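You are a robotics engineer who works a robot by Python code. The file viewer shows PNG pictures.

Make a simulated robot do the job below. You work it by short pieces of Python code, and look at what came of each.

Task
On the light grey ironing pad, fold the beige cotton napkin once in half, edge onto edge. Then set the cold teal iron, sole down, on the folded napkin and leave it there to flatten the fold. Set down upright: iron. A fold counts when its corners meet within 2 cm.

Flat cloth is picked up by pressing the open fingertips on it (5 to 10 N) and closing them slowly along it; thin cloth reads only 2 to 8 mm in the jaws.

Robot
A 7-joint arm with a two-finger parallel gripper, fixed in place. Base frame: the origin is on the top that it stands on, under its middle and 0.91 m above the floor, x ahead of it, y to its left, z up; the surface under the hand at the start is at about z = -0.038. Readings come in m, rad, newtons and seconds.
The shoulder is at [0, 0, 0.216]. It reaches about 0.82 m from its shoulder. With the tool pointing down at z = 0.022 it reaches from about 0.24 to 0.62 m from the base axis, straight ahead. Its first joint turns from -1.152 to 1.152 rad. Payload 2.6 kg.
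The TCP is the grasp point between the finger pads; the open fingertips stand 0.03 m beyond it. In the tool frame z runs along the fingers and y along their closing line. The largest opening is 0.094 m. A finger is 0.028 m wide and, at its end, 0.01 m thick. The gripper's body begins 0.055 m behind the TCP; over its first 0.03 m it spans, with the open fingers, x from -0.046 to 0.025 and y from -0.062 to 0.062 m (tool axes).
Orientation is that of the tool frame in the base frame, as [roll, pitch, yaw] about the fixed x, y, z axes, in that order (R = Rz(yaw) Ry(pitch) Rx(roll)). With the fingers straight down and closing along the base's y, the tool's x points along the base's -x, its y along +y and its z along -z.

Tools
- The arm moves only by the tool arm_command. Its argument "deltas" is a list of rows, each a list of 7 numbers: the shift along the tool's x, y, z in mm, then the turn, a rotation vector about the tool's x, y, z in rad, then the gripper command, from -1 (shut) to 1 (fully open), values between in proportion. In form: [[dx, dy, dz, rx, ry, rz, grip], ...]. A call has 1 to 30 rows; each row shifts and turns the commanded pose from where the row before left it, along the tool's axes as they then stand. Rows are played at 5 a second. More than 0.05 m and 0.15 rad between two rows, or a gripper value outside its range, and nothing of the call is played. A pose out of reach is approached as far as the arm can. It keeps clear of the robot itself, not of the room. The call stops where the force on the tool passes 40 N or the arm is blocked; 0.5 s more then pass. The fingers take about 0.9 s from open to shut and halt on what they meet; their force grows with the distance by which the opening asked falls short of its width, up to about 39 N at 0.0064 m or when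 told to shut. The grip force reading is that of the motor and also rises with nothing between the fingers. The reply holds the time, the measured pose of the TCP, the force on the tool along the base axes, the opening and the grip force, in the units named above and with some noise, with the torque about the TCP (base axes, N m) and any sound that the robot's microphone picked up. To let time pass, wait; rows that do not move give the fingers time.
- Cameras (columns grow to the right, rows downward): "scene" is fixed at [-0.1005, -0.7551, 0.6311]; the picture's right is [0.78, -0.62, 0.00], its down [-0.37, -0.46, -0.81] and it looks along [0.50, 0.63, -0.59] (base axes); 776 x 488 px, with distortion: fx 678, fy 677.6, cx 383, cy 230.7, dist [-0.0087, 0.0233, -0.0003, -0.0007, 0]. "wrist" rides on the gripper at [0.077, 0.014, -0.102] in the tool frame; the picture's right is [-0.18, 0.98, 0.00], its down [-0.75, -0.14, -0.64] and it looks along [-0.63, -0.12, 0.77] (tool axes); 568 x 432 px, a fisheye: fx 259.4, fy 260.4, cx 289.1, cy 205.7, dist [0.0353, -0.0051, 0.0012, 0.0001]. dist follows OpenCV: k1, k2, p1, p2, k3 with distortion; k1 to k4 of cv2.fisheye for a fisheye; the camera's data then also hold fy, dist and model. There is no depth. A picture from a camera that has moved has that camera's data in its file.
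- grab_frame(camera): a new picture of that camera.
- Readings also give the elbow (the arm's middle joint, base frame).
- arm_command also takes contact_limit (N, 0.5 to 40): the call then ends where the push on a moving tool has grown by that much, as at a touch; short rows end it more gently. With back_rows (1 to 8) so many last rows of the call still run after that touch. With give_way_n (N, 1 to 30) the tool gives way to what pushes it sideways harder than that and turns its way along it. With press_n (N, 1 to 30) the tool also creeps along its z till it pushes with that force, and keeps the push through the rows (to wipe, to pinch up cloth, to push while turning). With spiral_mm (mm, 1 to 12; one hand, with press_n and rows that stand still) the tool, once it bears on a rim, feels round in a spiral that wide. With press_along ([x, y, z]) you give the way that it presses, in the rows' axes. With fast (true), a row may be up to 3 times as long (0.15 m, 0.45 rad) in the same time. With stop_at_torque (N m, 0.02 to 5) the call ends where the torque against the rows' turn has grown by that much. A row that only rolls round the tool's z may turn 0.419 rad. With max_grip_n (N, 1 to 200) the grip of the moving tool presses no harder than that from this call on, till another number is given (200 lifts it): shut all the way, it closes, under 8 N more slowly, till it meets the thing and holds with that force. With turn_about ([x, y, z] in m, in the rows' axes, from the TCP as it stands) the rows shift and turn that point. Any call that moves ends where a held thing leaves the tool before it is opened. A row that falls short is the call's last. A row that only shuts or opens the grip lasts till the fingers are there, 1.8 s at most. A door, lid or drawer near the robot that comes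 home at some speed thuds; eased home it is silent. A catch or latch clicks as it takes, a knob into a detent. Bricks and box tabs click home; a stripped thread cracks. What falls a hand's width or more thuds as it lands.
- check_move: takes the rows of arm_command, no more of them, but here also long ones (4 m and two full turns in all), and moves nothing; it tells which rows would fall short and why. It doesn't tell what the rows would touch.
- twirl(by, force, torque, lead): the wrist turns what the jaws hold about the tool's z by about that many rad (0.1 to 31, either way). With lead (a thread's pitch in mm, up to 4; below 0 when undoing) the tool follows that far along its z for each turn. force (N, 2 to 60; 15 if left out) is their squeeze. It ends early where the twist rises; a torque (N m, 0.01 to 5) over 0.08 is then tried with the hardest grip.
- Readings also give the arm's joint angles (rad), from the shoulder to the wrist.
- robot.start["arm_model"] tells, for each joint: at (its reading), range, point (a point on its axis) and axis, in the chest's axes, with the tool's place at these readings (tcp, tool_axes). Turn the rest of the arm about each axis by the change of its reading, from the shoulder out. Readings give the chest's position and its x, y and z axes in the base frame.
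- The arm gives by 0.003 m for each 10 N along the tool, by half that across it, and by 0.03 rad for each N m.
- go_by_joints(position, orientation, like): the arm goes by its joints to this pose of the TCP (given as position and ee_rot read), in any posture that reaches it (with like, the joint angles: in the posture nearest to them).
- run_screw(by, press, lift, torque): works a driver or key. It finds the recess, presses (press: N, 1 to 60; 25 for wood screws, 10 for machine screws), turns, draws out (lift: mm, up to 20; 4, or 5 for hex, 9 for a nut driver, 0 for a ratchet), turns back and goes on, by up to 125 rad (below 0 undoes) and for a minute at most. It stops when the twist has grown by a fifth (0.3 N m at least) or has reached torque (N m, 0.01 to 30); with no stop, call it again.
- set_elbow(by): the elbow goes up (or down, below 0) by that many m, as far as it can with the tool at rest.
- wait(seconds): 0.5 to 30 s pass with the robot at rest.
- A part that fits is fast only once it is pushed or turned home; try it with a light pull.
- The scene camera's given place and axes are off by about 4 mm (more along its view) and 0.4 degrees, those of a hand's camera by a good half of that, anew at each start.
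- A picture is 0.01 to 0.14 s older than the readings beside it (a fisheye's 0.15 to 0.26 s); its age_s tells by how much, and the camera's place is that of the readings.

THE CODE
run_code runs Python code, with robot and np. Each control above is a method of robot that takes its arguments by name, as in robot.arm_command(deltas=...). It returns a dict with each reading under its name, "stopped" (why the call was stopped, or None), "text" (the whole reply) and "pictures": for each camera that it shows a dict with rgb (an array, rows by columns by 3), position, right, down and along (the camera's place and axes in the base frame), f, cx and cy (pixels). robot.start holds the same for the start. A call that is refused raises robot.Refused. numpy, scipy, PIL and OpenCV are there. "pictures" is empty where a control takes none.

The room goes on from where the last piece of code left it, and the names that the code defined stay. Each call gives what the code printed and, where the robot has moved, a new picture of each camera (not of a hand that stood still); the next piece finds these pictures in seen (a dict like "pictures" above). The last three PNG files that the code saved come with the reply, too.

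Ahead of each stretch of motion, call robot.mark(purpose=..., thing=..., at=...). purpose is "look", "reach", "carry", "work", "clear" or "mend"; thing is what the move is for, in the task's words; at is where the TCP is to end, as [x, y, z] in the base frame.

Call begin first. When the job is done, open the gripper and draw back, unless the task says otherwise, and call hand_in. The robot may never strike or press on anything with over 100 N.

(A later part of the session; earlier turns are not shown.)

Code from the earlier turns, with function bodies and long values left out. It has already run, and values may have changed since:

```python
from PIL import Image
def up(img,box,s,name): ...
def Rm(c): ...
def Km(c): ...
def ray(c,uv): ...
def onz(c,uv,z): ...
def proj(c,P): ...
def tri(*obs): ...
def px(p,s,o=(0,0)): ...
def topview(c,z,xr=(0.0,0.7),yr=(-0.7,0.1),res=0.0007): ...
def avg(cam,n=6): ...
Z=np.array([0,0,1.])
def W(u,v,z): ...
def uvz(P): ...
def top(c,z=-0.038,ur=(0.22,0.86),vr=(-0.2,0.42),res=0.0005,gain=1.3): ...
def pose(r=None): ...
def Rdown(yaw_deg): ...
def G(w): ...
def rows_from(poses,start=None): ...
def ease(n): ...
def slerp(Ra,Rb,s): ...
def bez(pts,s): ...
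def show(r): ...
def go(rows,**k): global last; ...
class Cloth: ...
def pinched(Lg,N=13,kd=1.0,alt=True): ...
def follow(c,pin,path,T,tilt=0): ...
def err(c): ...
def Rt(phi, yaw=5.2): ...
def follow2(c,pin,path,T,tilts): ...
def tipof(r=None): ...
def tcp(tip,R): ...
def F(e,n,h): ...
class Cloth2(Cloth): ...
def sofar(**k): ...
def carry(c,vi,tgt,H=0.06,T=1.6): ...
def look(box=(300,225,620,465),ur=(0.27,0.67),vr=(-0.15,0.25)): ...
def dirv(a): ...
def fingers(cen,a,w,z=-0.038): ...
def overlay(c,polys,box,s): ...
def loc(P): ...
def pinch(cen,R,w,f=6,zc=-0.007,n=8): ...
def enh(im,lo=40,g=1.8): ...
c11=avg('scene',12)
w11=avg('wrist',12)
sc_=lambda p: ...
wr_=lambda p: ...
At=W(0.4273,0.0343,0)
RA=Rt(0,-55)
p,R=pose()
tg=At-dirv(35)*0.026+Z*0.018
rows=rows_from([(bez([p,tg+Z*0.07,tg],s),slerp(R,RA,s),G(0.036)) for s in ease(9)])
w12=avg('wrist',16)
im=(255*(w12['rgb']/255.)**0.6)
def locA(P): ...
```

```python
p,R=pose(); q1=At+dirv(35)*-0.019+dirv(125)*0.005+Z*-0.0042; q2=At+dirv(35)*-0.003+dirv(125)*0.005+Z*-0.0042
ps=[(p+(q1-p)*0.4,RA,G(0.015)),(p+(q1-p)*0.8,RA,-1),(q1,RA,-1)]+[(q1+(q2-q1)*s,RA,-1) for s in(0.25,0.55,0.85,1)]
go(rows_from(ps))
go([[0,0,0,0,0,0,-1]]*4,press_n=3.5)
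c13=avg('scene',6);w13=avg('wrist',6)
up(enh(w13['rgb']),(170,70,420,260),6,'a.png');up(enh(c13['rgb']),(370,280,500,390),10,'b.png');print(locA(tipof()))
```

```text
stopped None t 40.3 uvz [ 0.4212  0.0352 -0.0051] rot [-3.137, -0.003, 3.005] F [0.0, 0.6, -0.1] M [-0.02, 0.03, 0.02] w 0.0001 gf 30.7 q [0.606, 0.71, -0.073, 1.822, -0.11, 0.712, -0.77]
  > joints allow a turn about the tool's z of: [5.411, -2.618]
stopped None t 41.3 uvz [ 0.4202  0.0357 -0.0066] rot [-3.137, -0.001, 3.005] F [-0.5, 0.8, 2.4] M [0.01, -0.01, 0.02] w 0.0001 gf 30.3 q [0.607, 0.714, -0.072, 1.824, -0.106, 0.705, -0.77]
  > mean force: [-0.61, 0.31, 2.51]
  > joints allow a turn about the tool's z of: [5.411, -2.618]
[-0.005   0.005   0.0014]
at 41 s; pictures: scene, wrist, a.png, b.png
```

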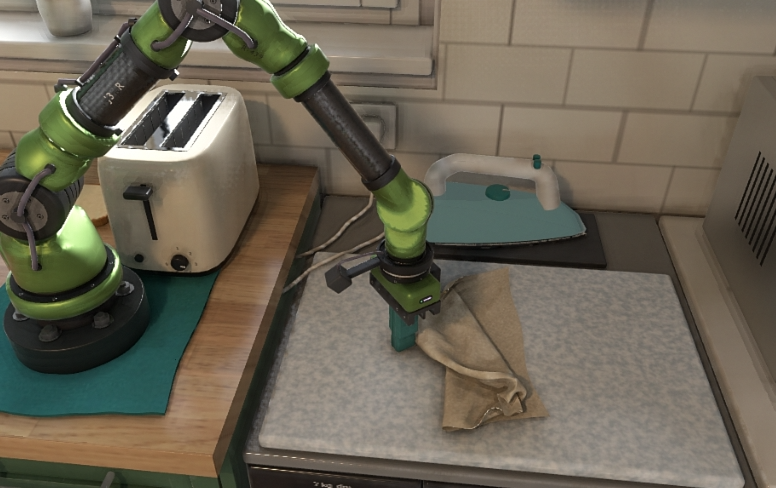

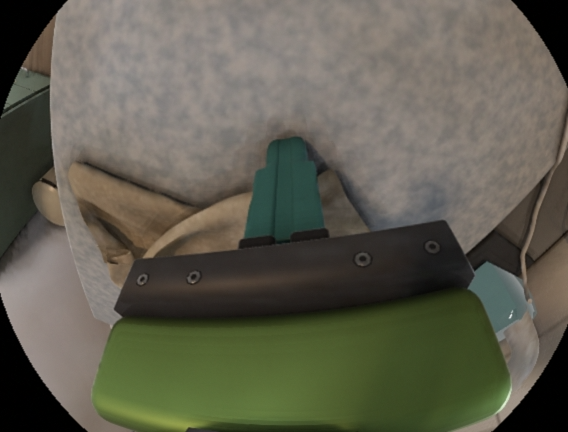

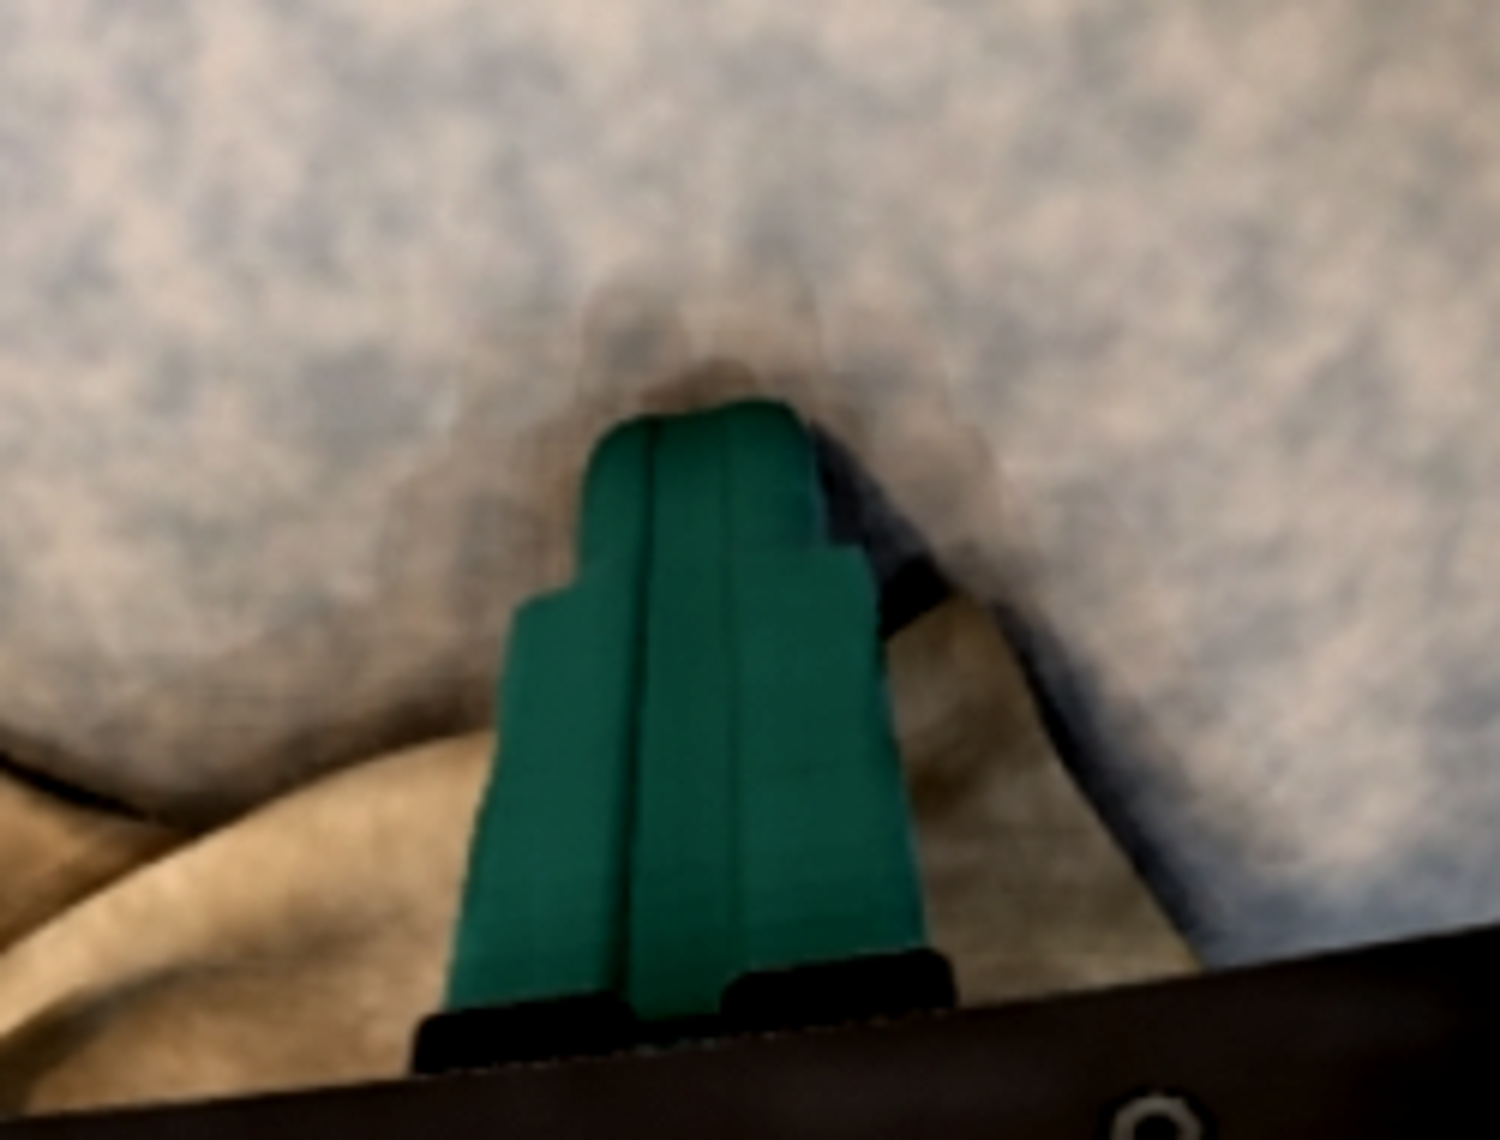

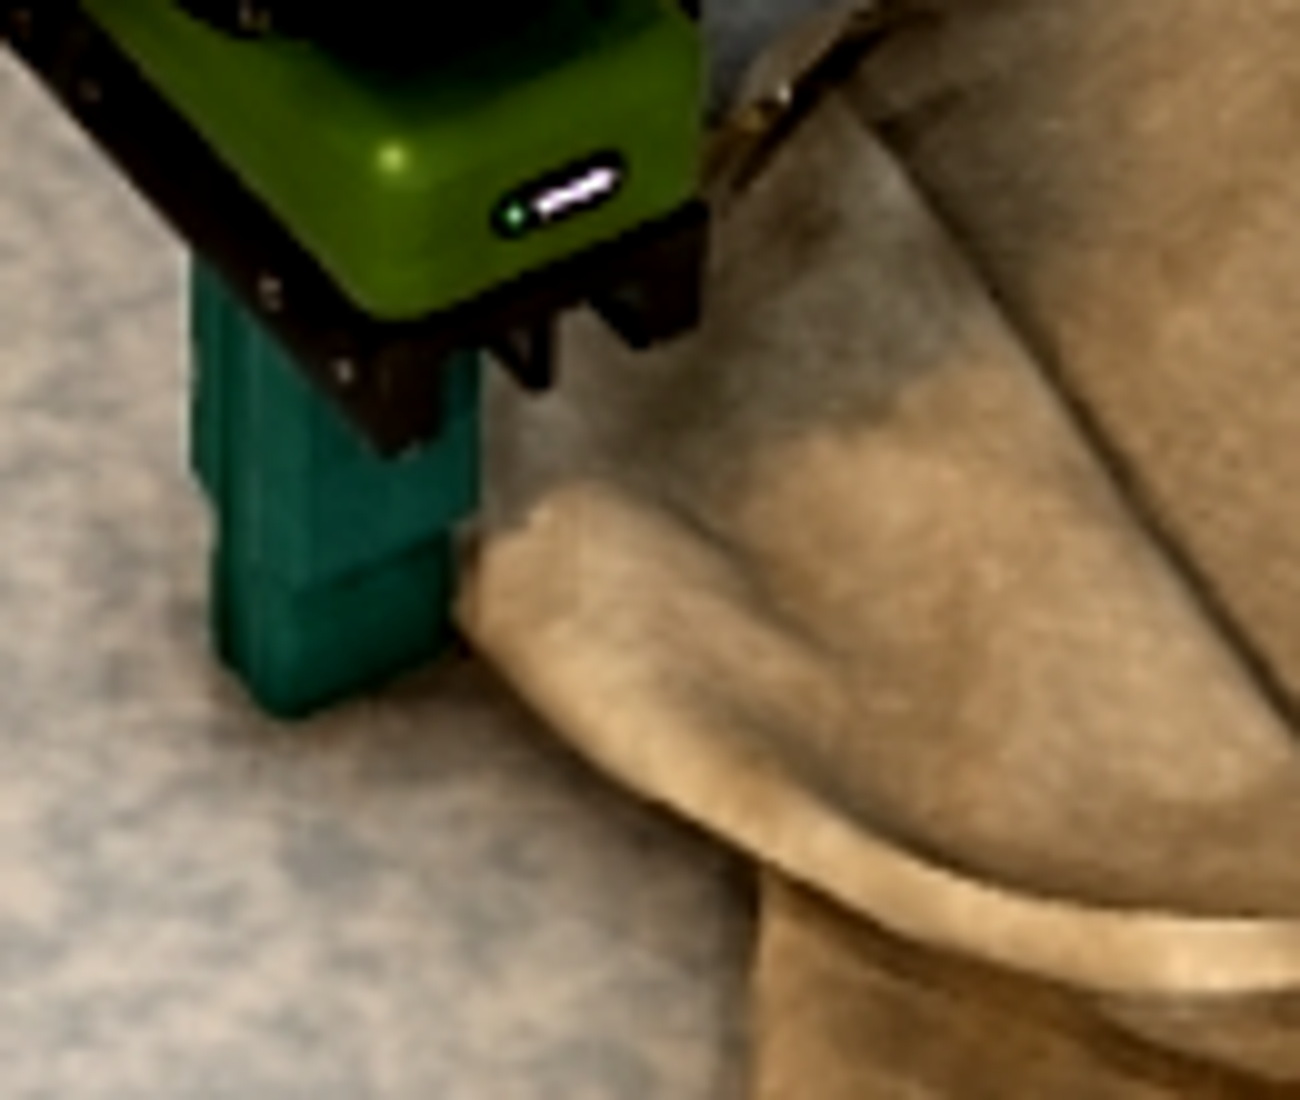

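```python
p,R=pose(); tg=p-dirv(35)*0.028
robot.mark(purpose='mend',thing='beige cotton napkin',at=list(map(float,tg)))
go(rows_from([(p+(tg-p)*s,R,-1) for s in np.arange(1,8)/7]),press_n=3.5)
c13=avg('scene',6);w13=avg('wrist',6)
up(enh(w13['rgb']),(170,70,420,260),6,'a.png');up(enh(c13['rgb']),(350,280,500,390),9,'b.png');print(locA(tipof()))
```

```text
stopped None t 43.1 uvz [ 0.4006  0.0196 -0.007 ] rot [-3.139, -0.001, 3.006] F [1.3, -0.4, 2.4] M [0.0, -0.08, 0.01] w 0.0001 gf 30.1 q [0.648, 0.667, -0.066, 1.923, -0.091, 0.642, -0.792]
  > joints allow a turn about the tool's z of: [5.411, -2.618]
[-0.0303  0.0032  0.001 ]
at 43 s; pictures: scene, wrist, a.png, b.png
```

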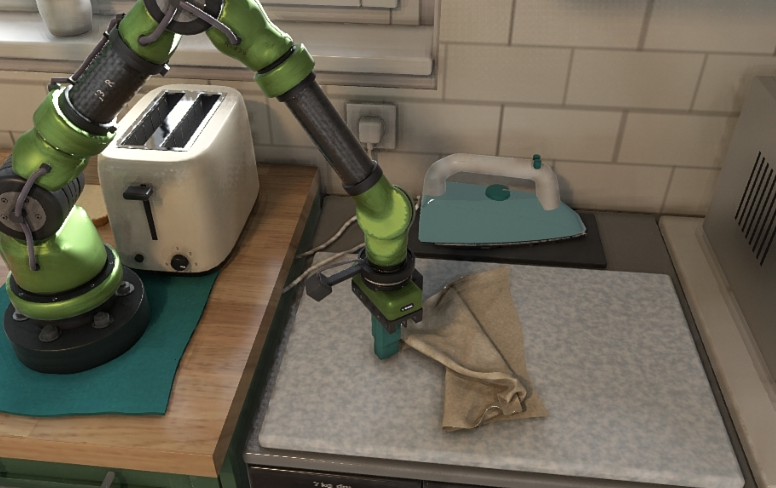

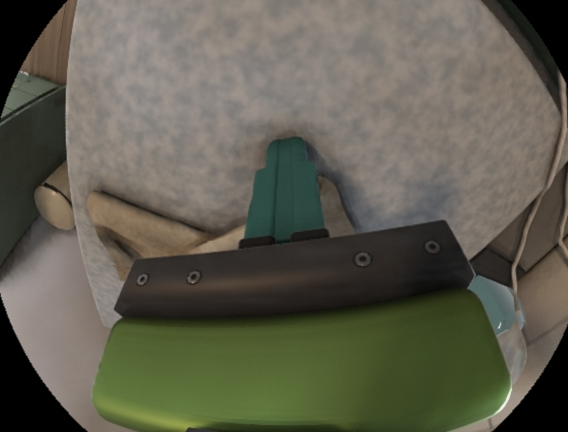

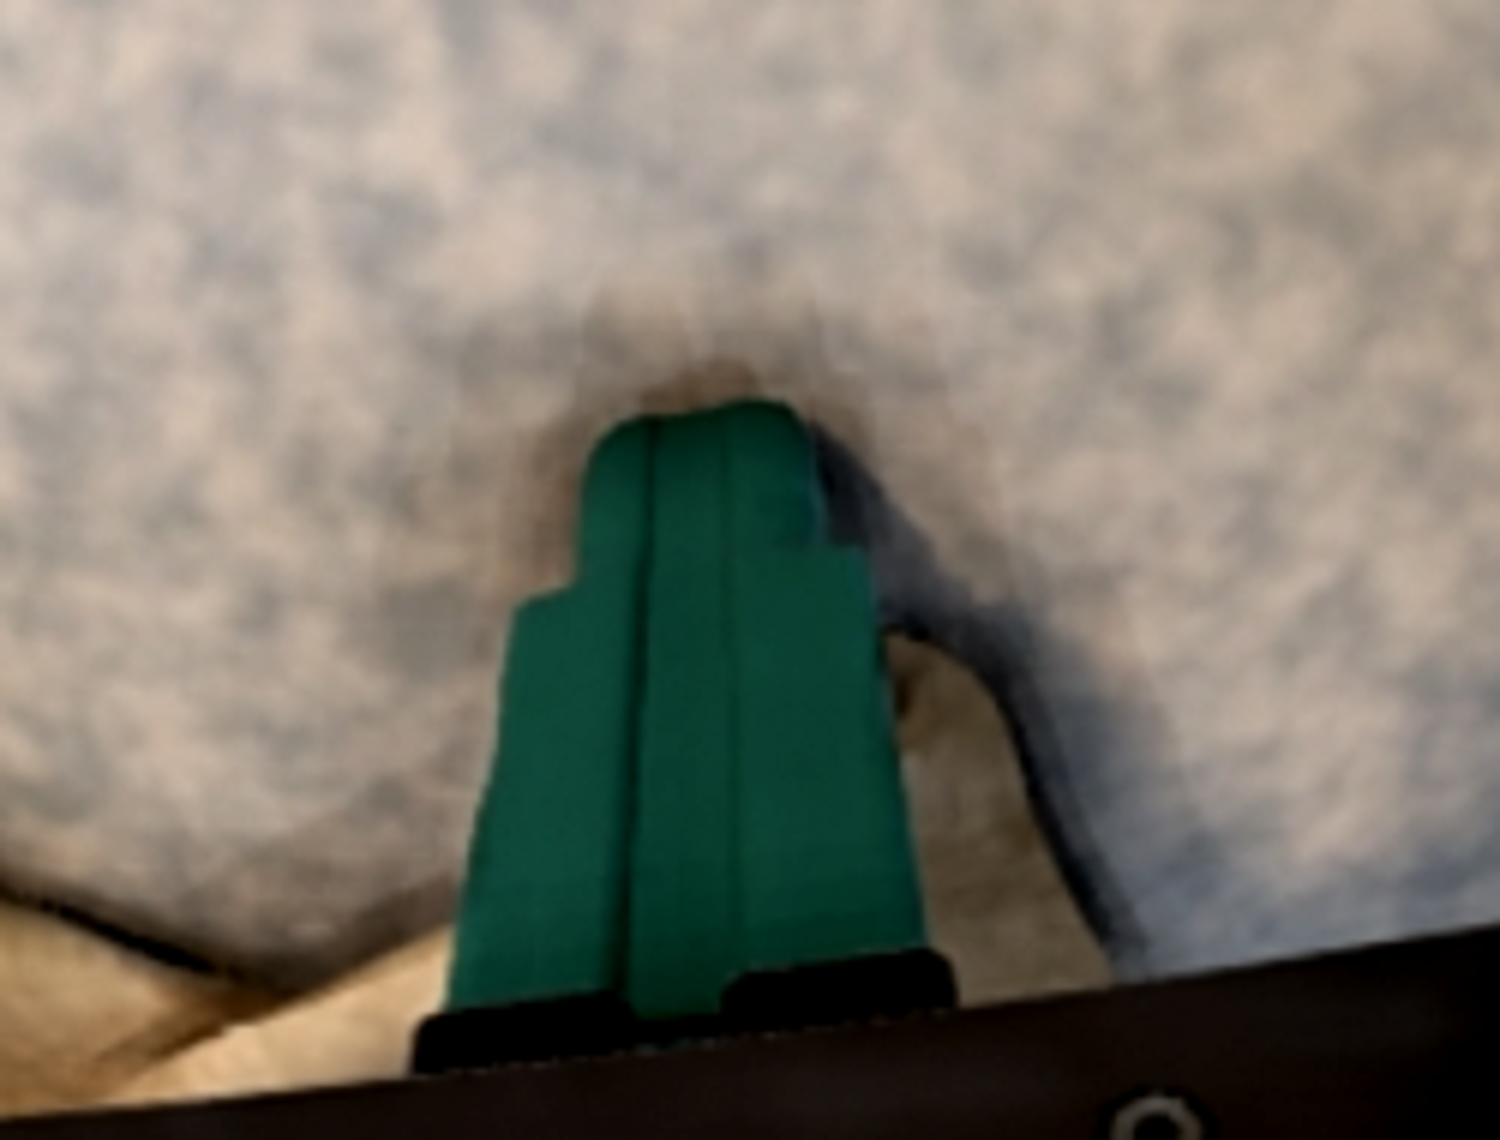

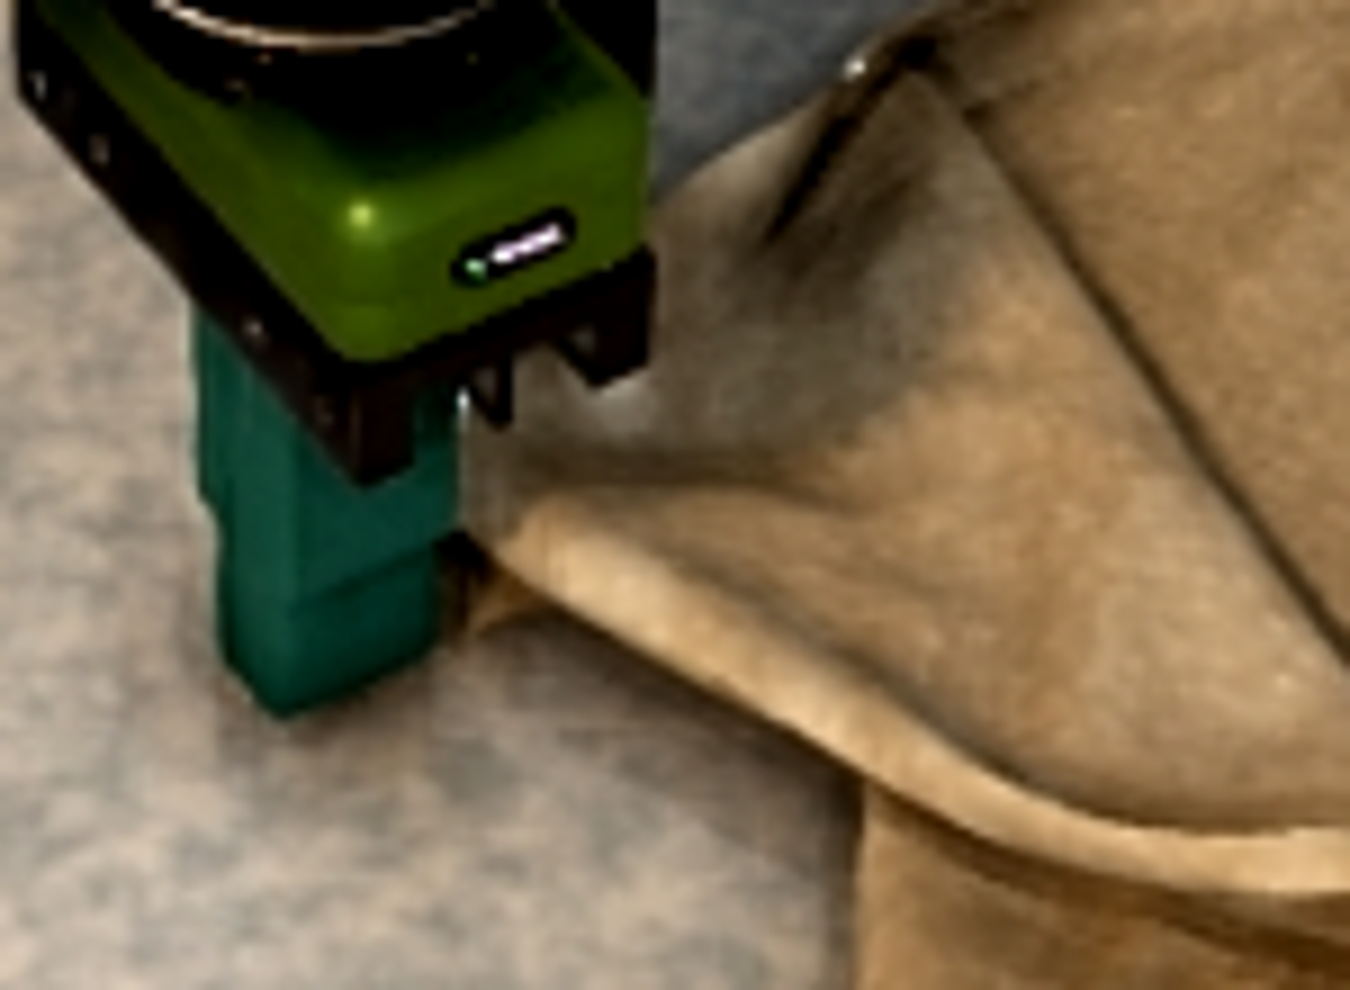

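```python
p,R=pose(); tg=p-dirv(12)*0.034
robot.mark(purpose='mend',thing='beige cotton napkin',at=list(map(float,tg)))
go(rows_from([(p+(tg-p)*s,R,-1) for s in np.arange(1,9)/8]),press_n=4)
c13=avg('scene',6);w13=avg('wrist',6)
up(enh(w13['rgb']),(170,70,420,260),6,'a.png');up(enh(c13['rgb']),(340,260,560,440),6,'b.png');print(locA(tipof()))
```

```text
stopped None t 45.2 uvz [ 0.3657  0.0135 -0.0067] rot [-3.141, 0.0, 3.005] F [0.9, -0.6, 3.8] M [-0.03, -0.09, 0.01] w 0.0001 gf 30.1 q [0.661, 0.604, -0.063, 2.059, -0.068, 0.555, -0.785]
  > joints allow a turn about the tool's z of: [5.585, -2.618]
[-0.0623  0.0183  0.0013]
at 45 s; pictures: scene, wrist, a.png, b.png
```

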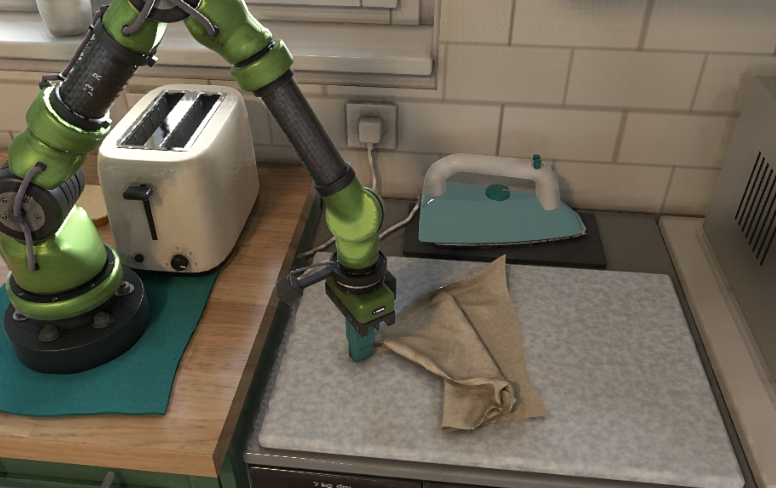

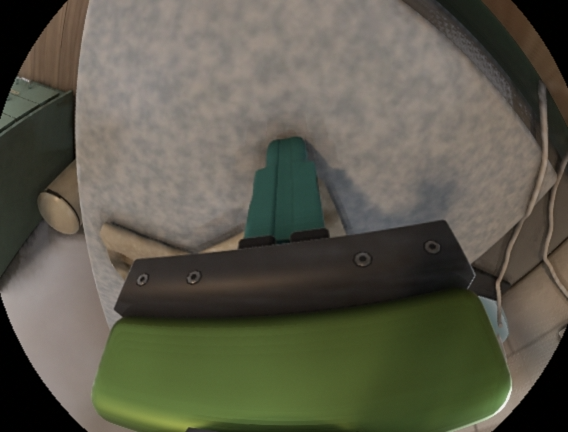

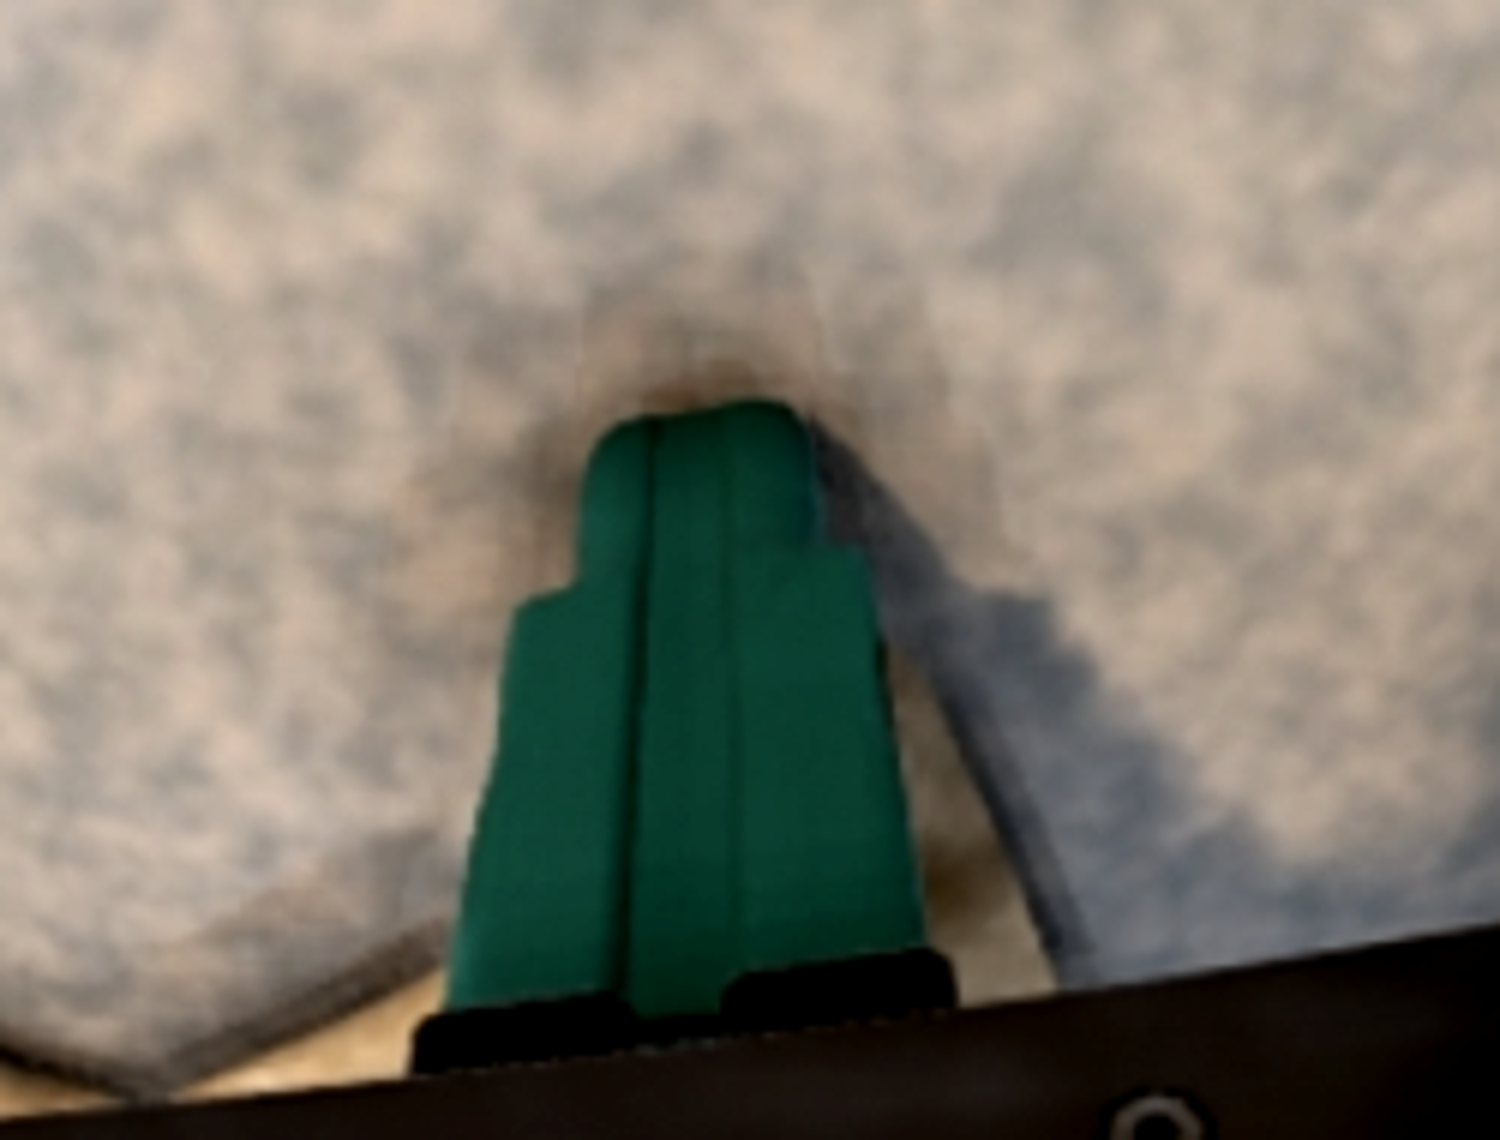

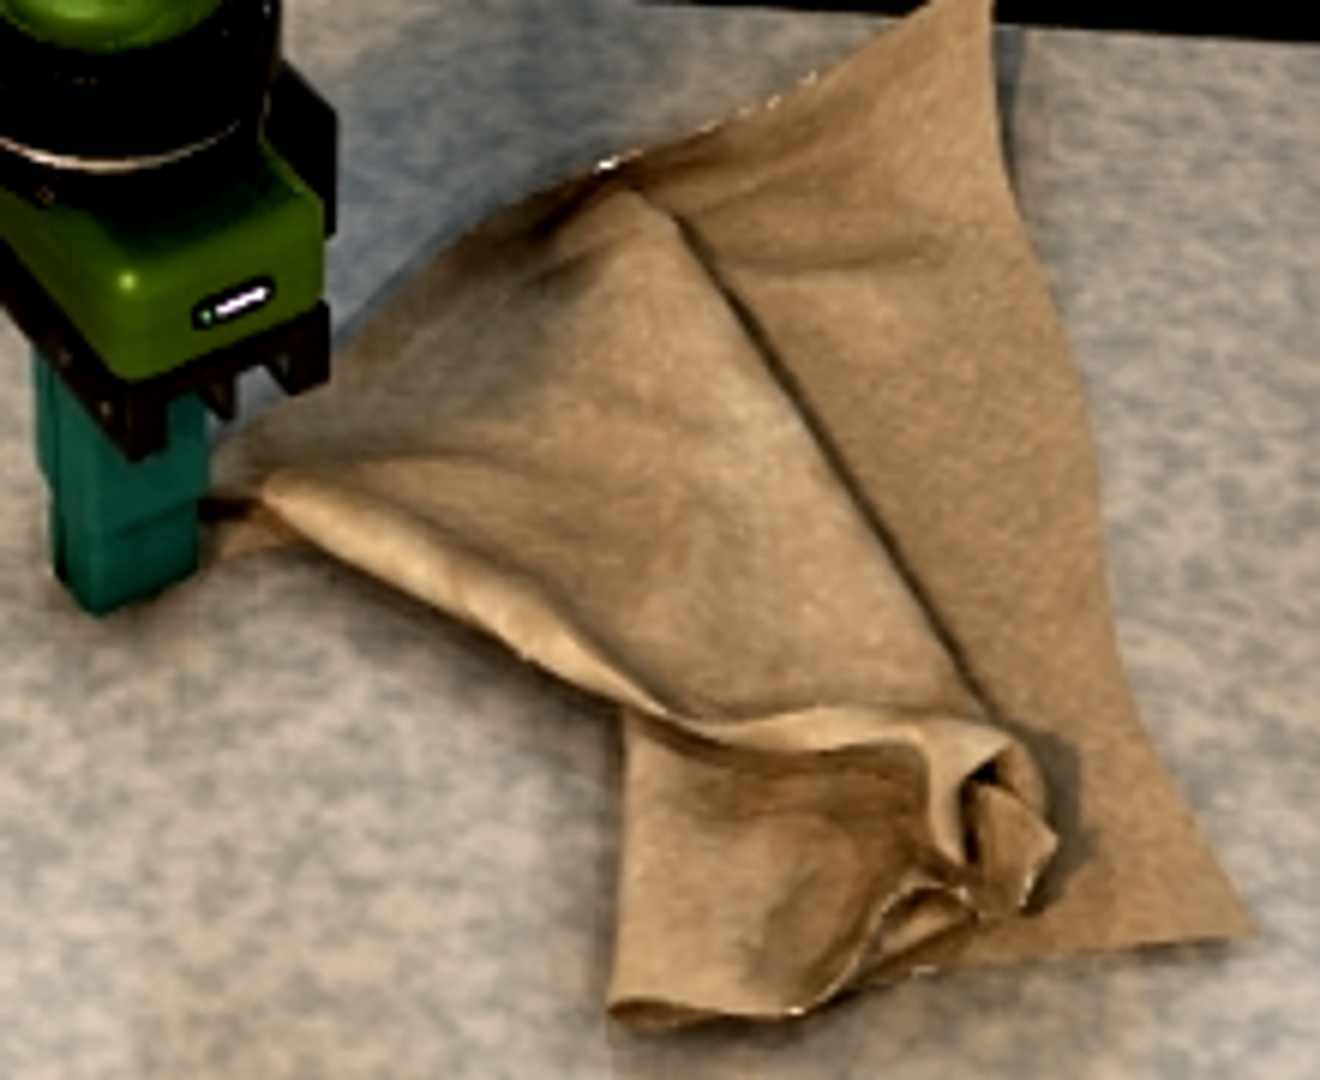

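```python
p,R=pose(); z0=p[2]; tg=W(0.322,0.092,z0)
robot.mark(purpose='mend',thing='beige cotton napkin',at=list(map(float,tg)))
go(rows_from([(bez([p,W(0.338,0.048,z0),tg],s),R,-1) for s in np.arange(1,16)/15]),press_n=4)
c14=avg('scene',6);w14=avg('wrist',6)
up(enh(w14['rgb']),(70,70,470,290),4,'a.png');up(enh(c14['rgb']),(300,240,560,440),6,'b.png');print(locA(tipof()))
```

```text
stopped None t 48.7 uvz [ 0.3209  0.0902 -0.0065] rot [-3.137, -0.005, 3.006] F [0.4, -2.0, 4.0] M [-0.05, -0.02, -0.04] w 0.0001 gf 30.3 q [0.408, 0.55, -0.075, 2.182, -0.035, 0.482, -0.539]
  > joints allow a turn about the tool's z of: [5.411, -3.142]
[-0.0552  0.1067  0.0015]
at 49 s; pictures: scene, wrist, a.png, b.png
```

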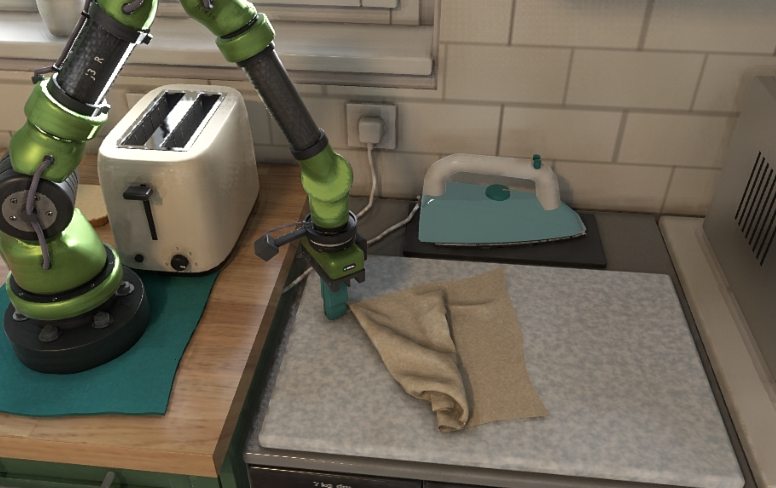

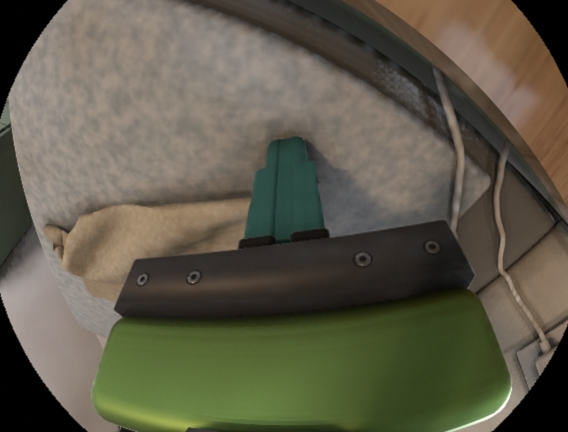

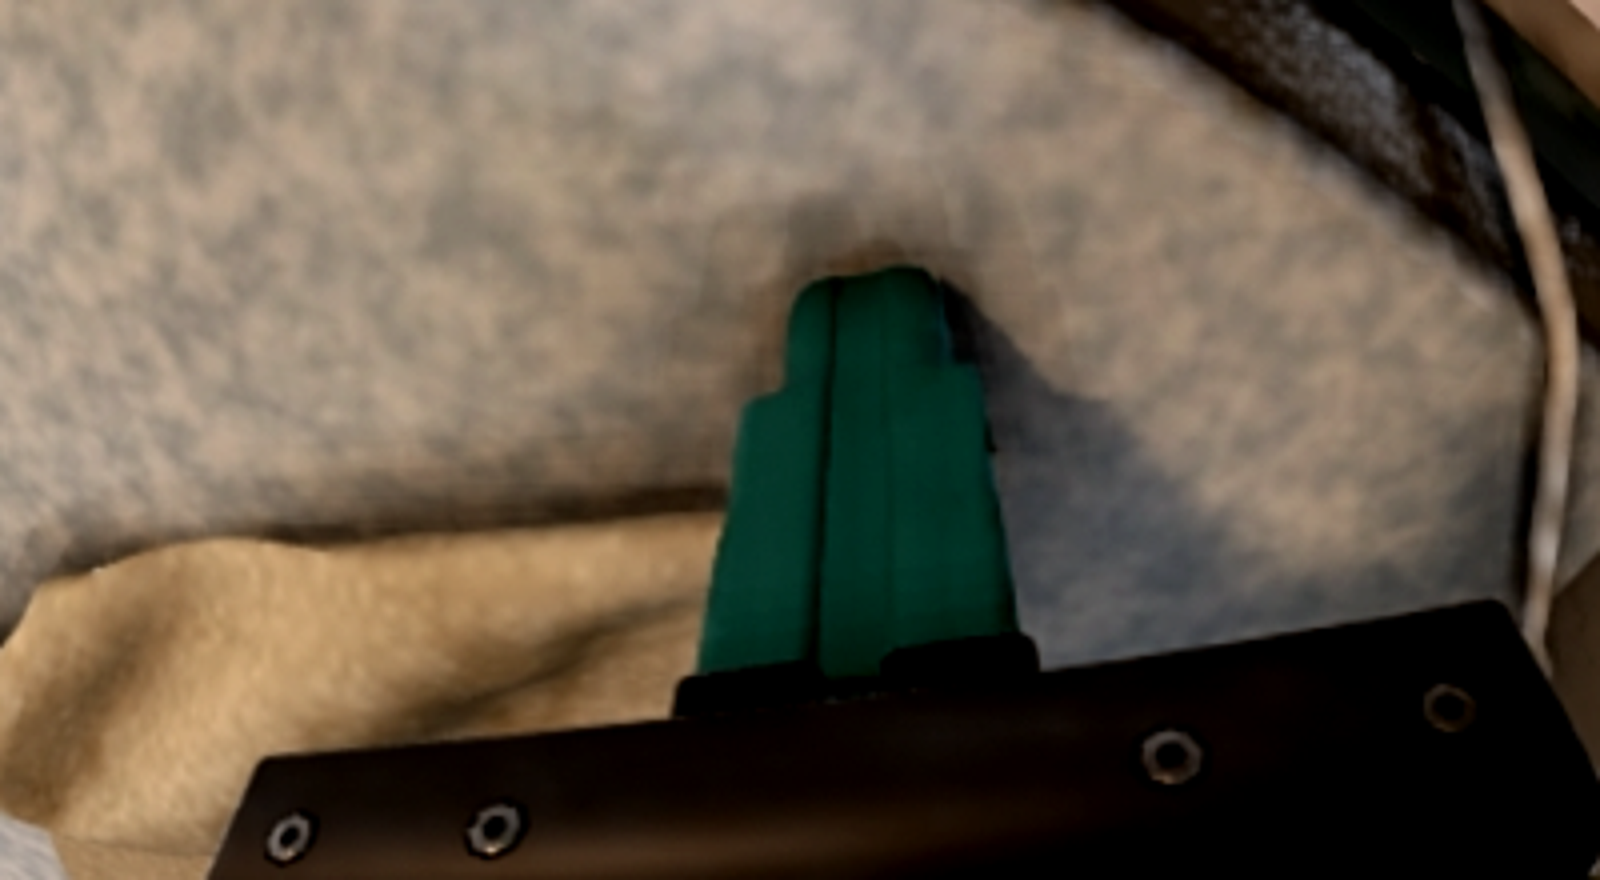

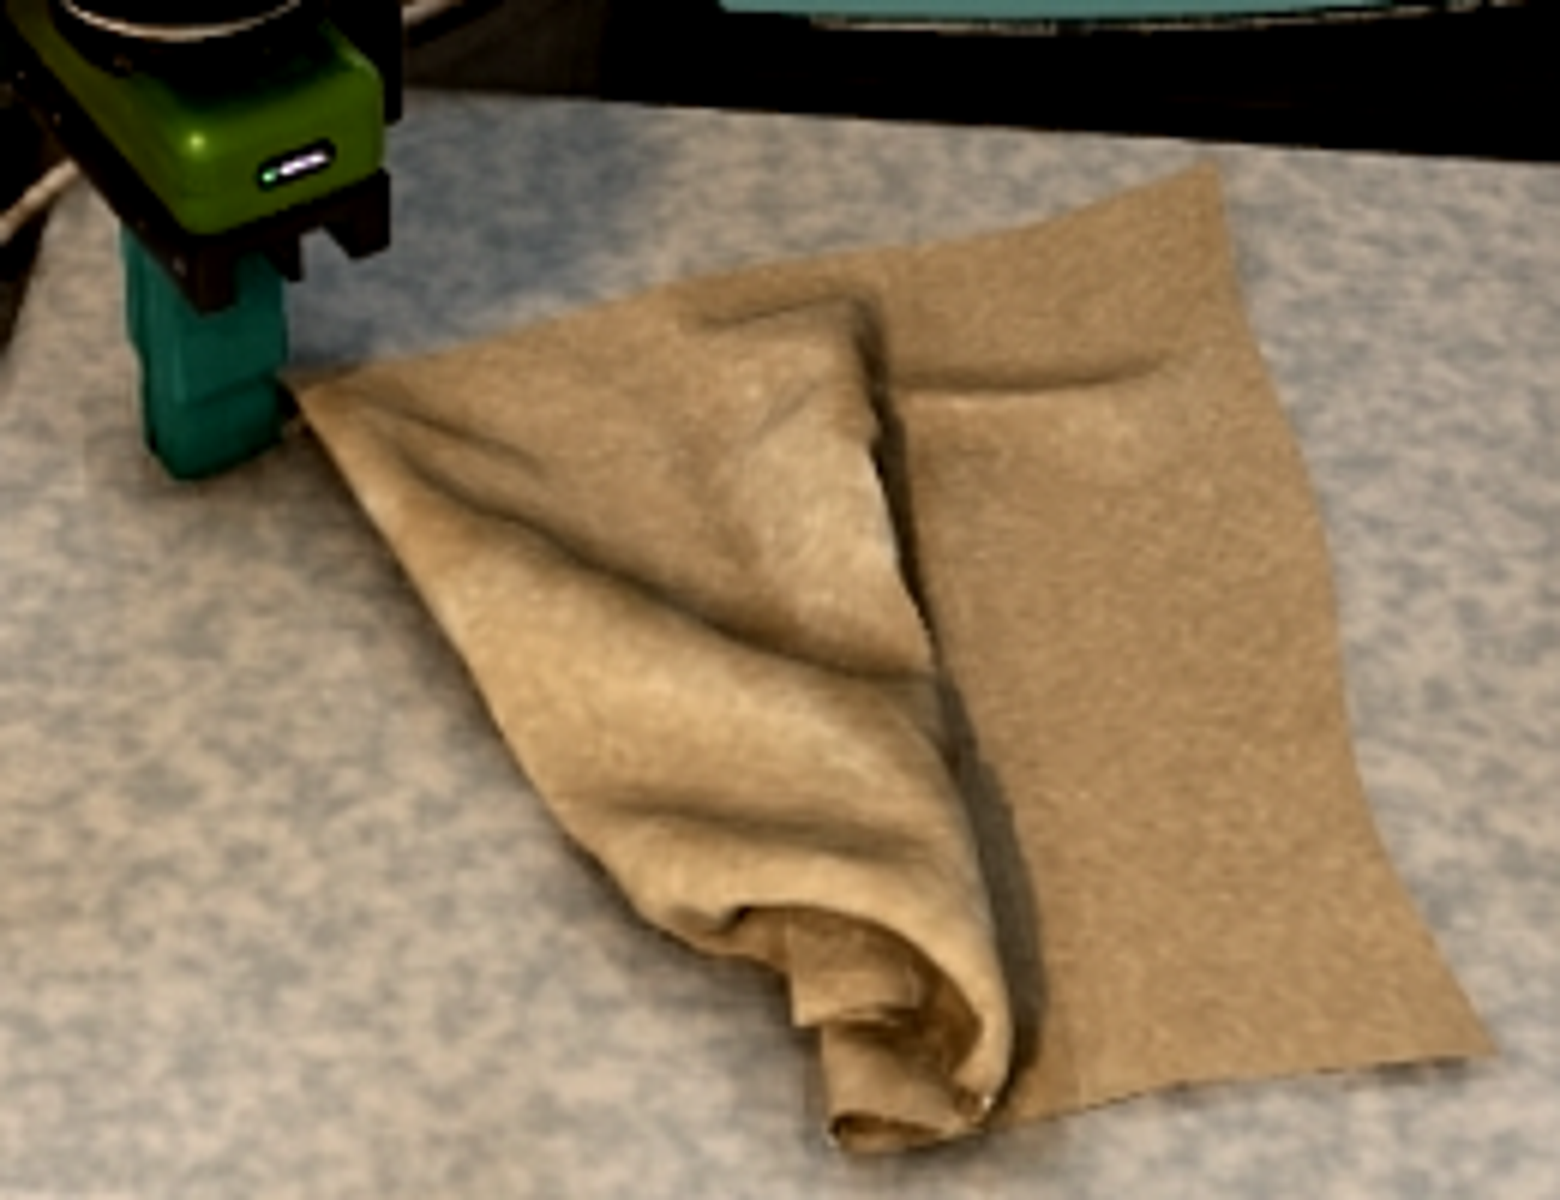

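```python
c14=avg('scene',16);w14=avg('wrist',16)
def gam(im,g=0.75,lo=45,k=1.9): return np.clip((255*(im/255.)**g-lo)*k,0,255).astype(np.uint8)
up(gam(c14['rgb']),(395,365,490,440),15,'a.png');up(gam(w14['rgb']),(30,190,150,300),10,'b.png');up(gam(c14['rgb']),(315,280,395,345),15,'c.png')
print(uvz(onz(c14,px((795,1025),6,(300,240)),-0.033)),uvz(onz(c14,px((1212,162),6,(300,240)),-0.037)),uvz(onz(c14,px((1497,1050),6,(300,240)),-0.037)))
```

```text
[ 0.4601 -0.0795 -0.033 ] [ 0.5626  0.2116 -0.037 ] [ 0.6026 -0.0716 -0.037 ]
at 49 s; pictures: a.png, b.png, c.png
```

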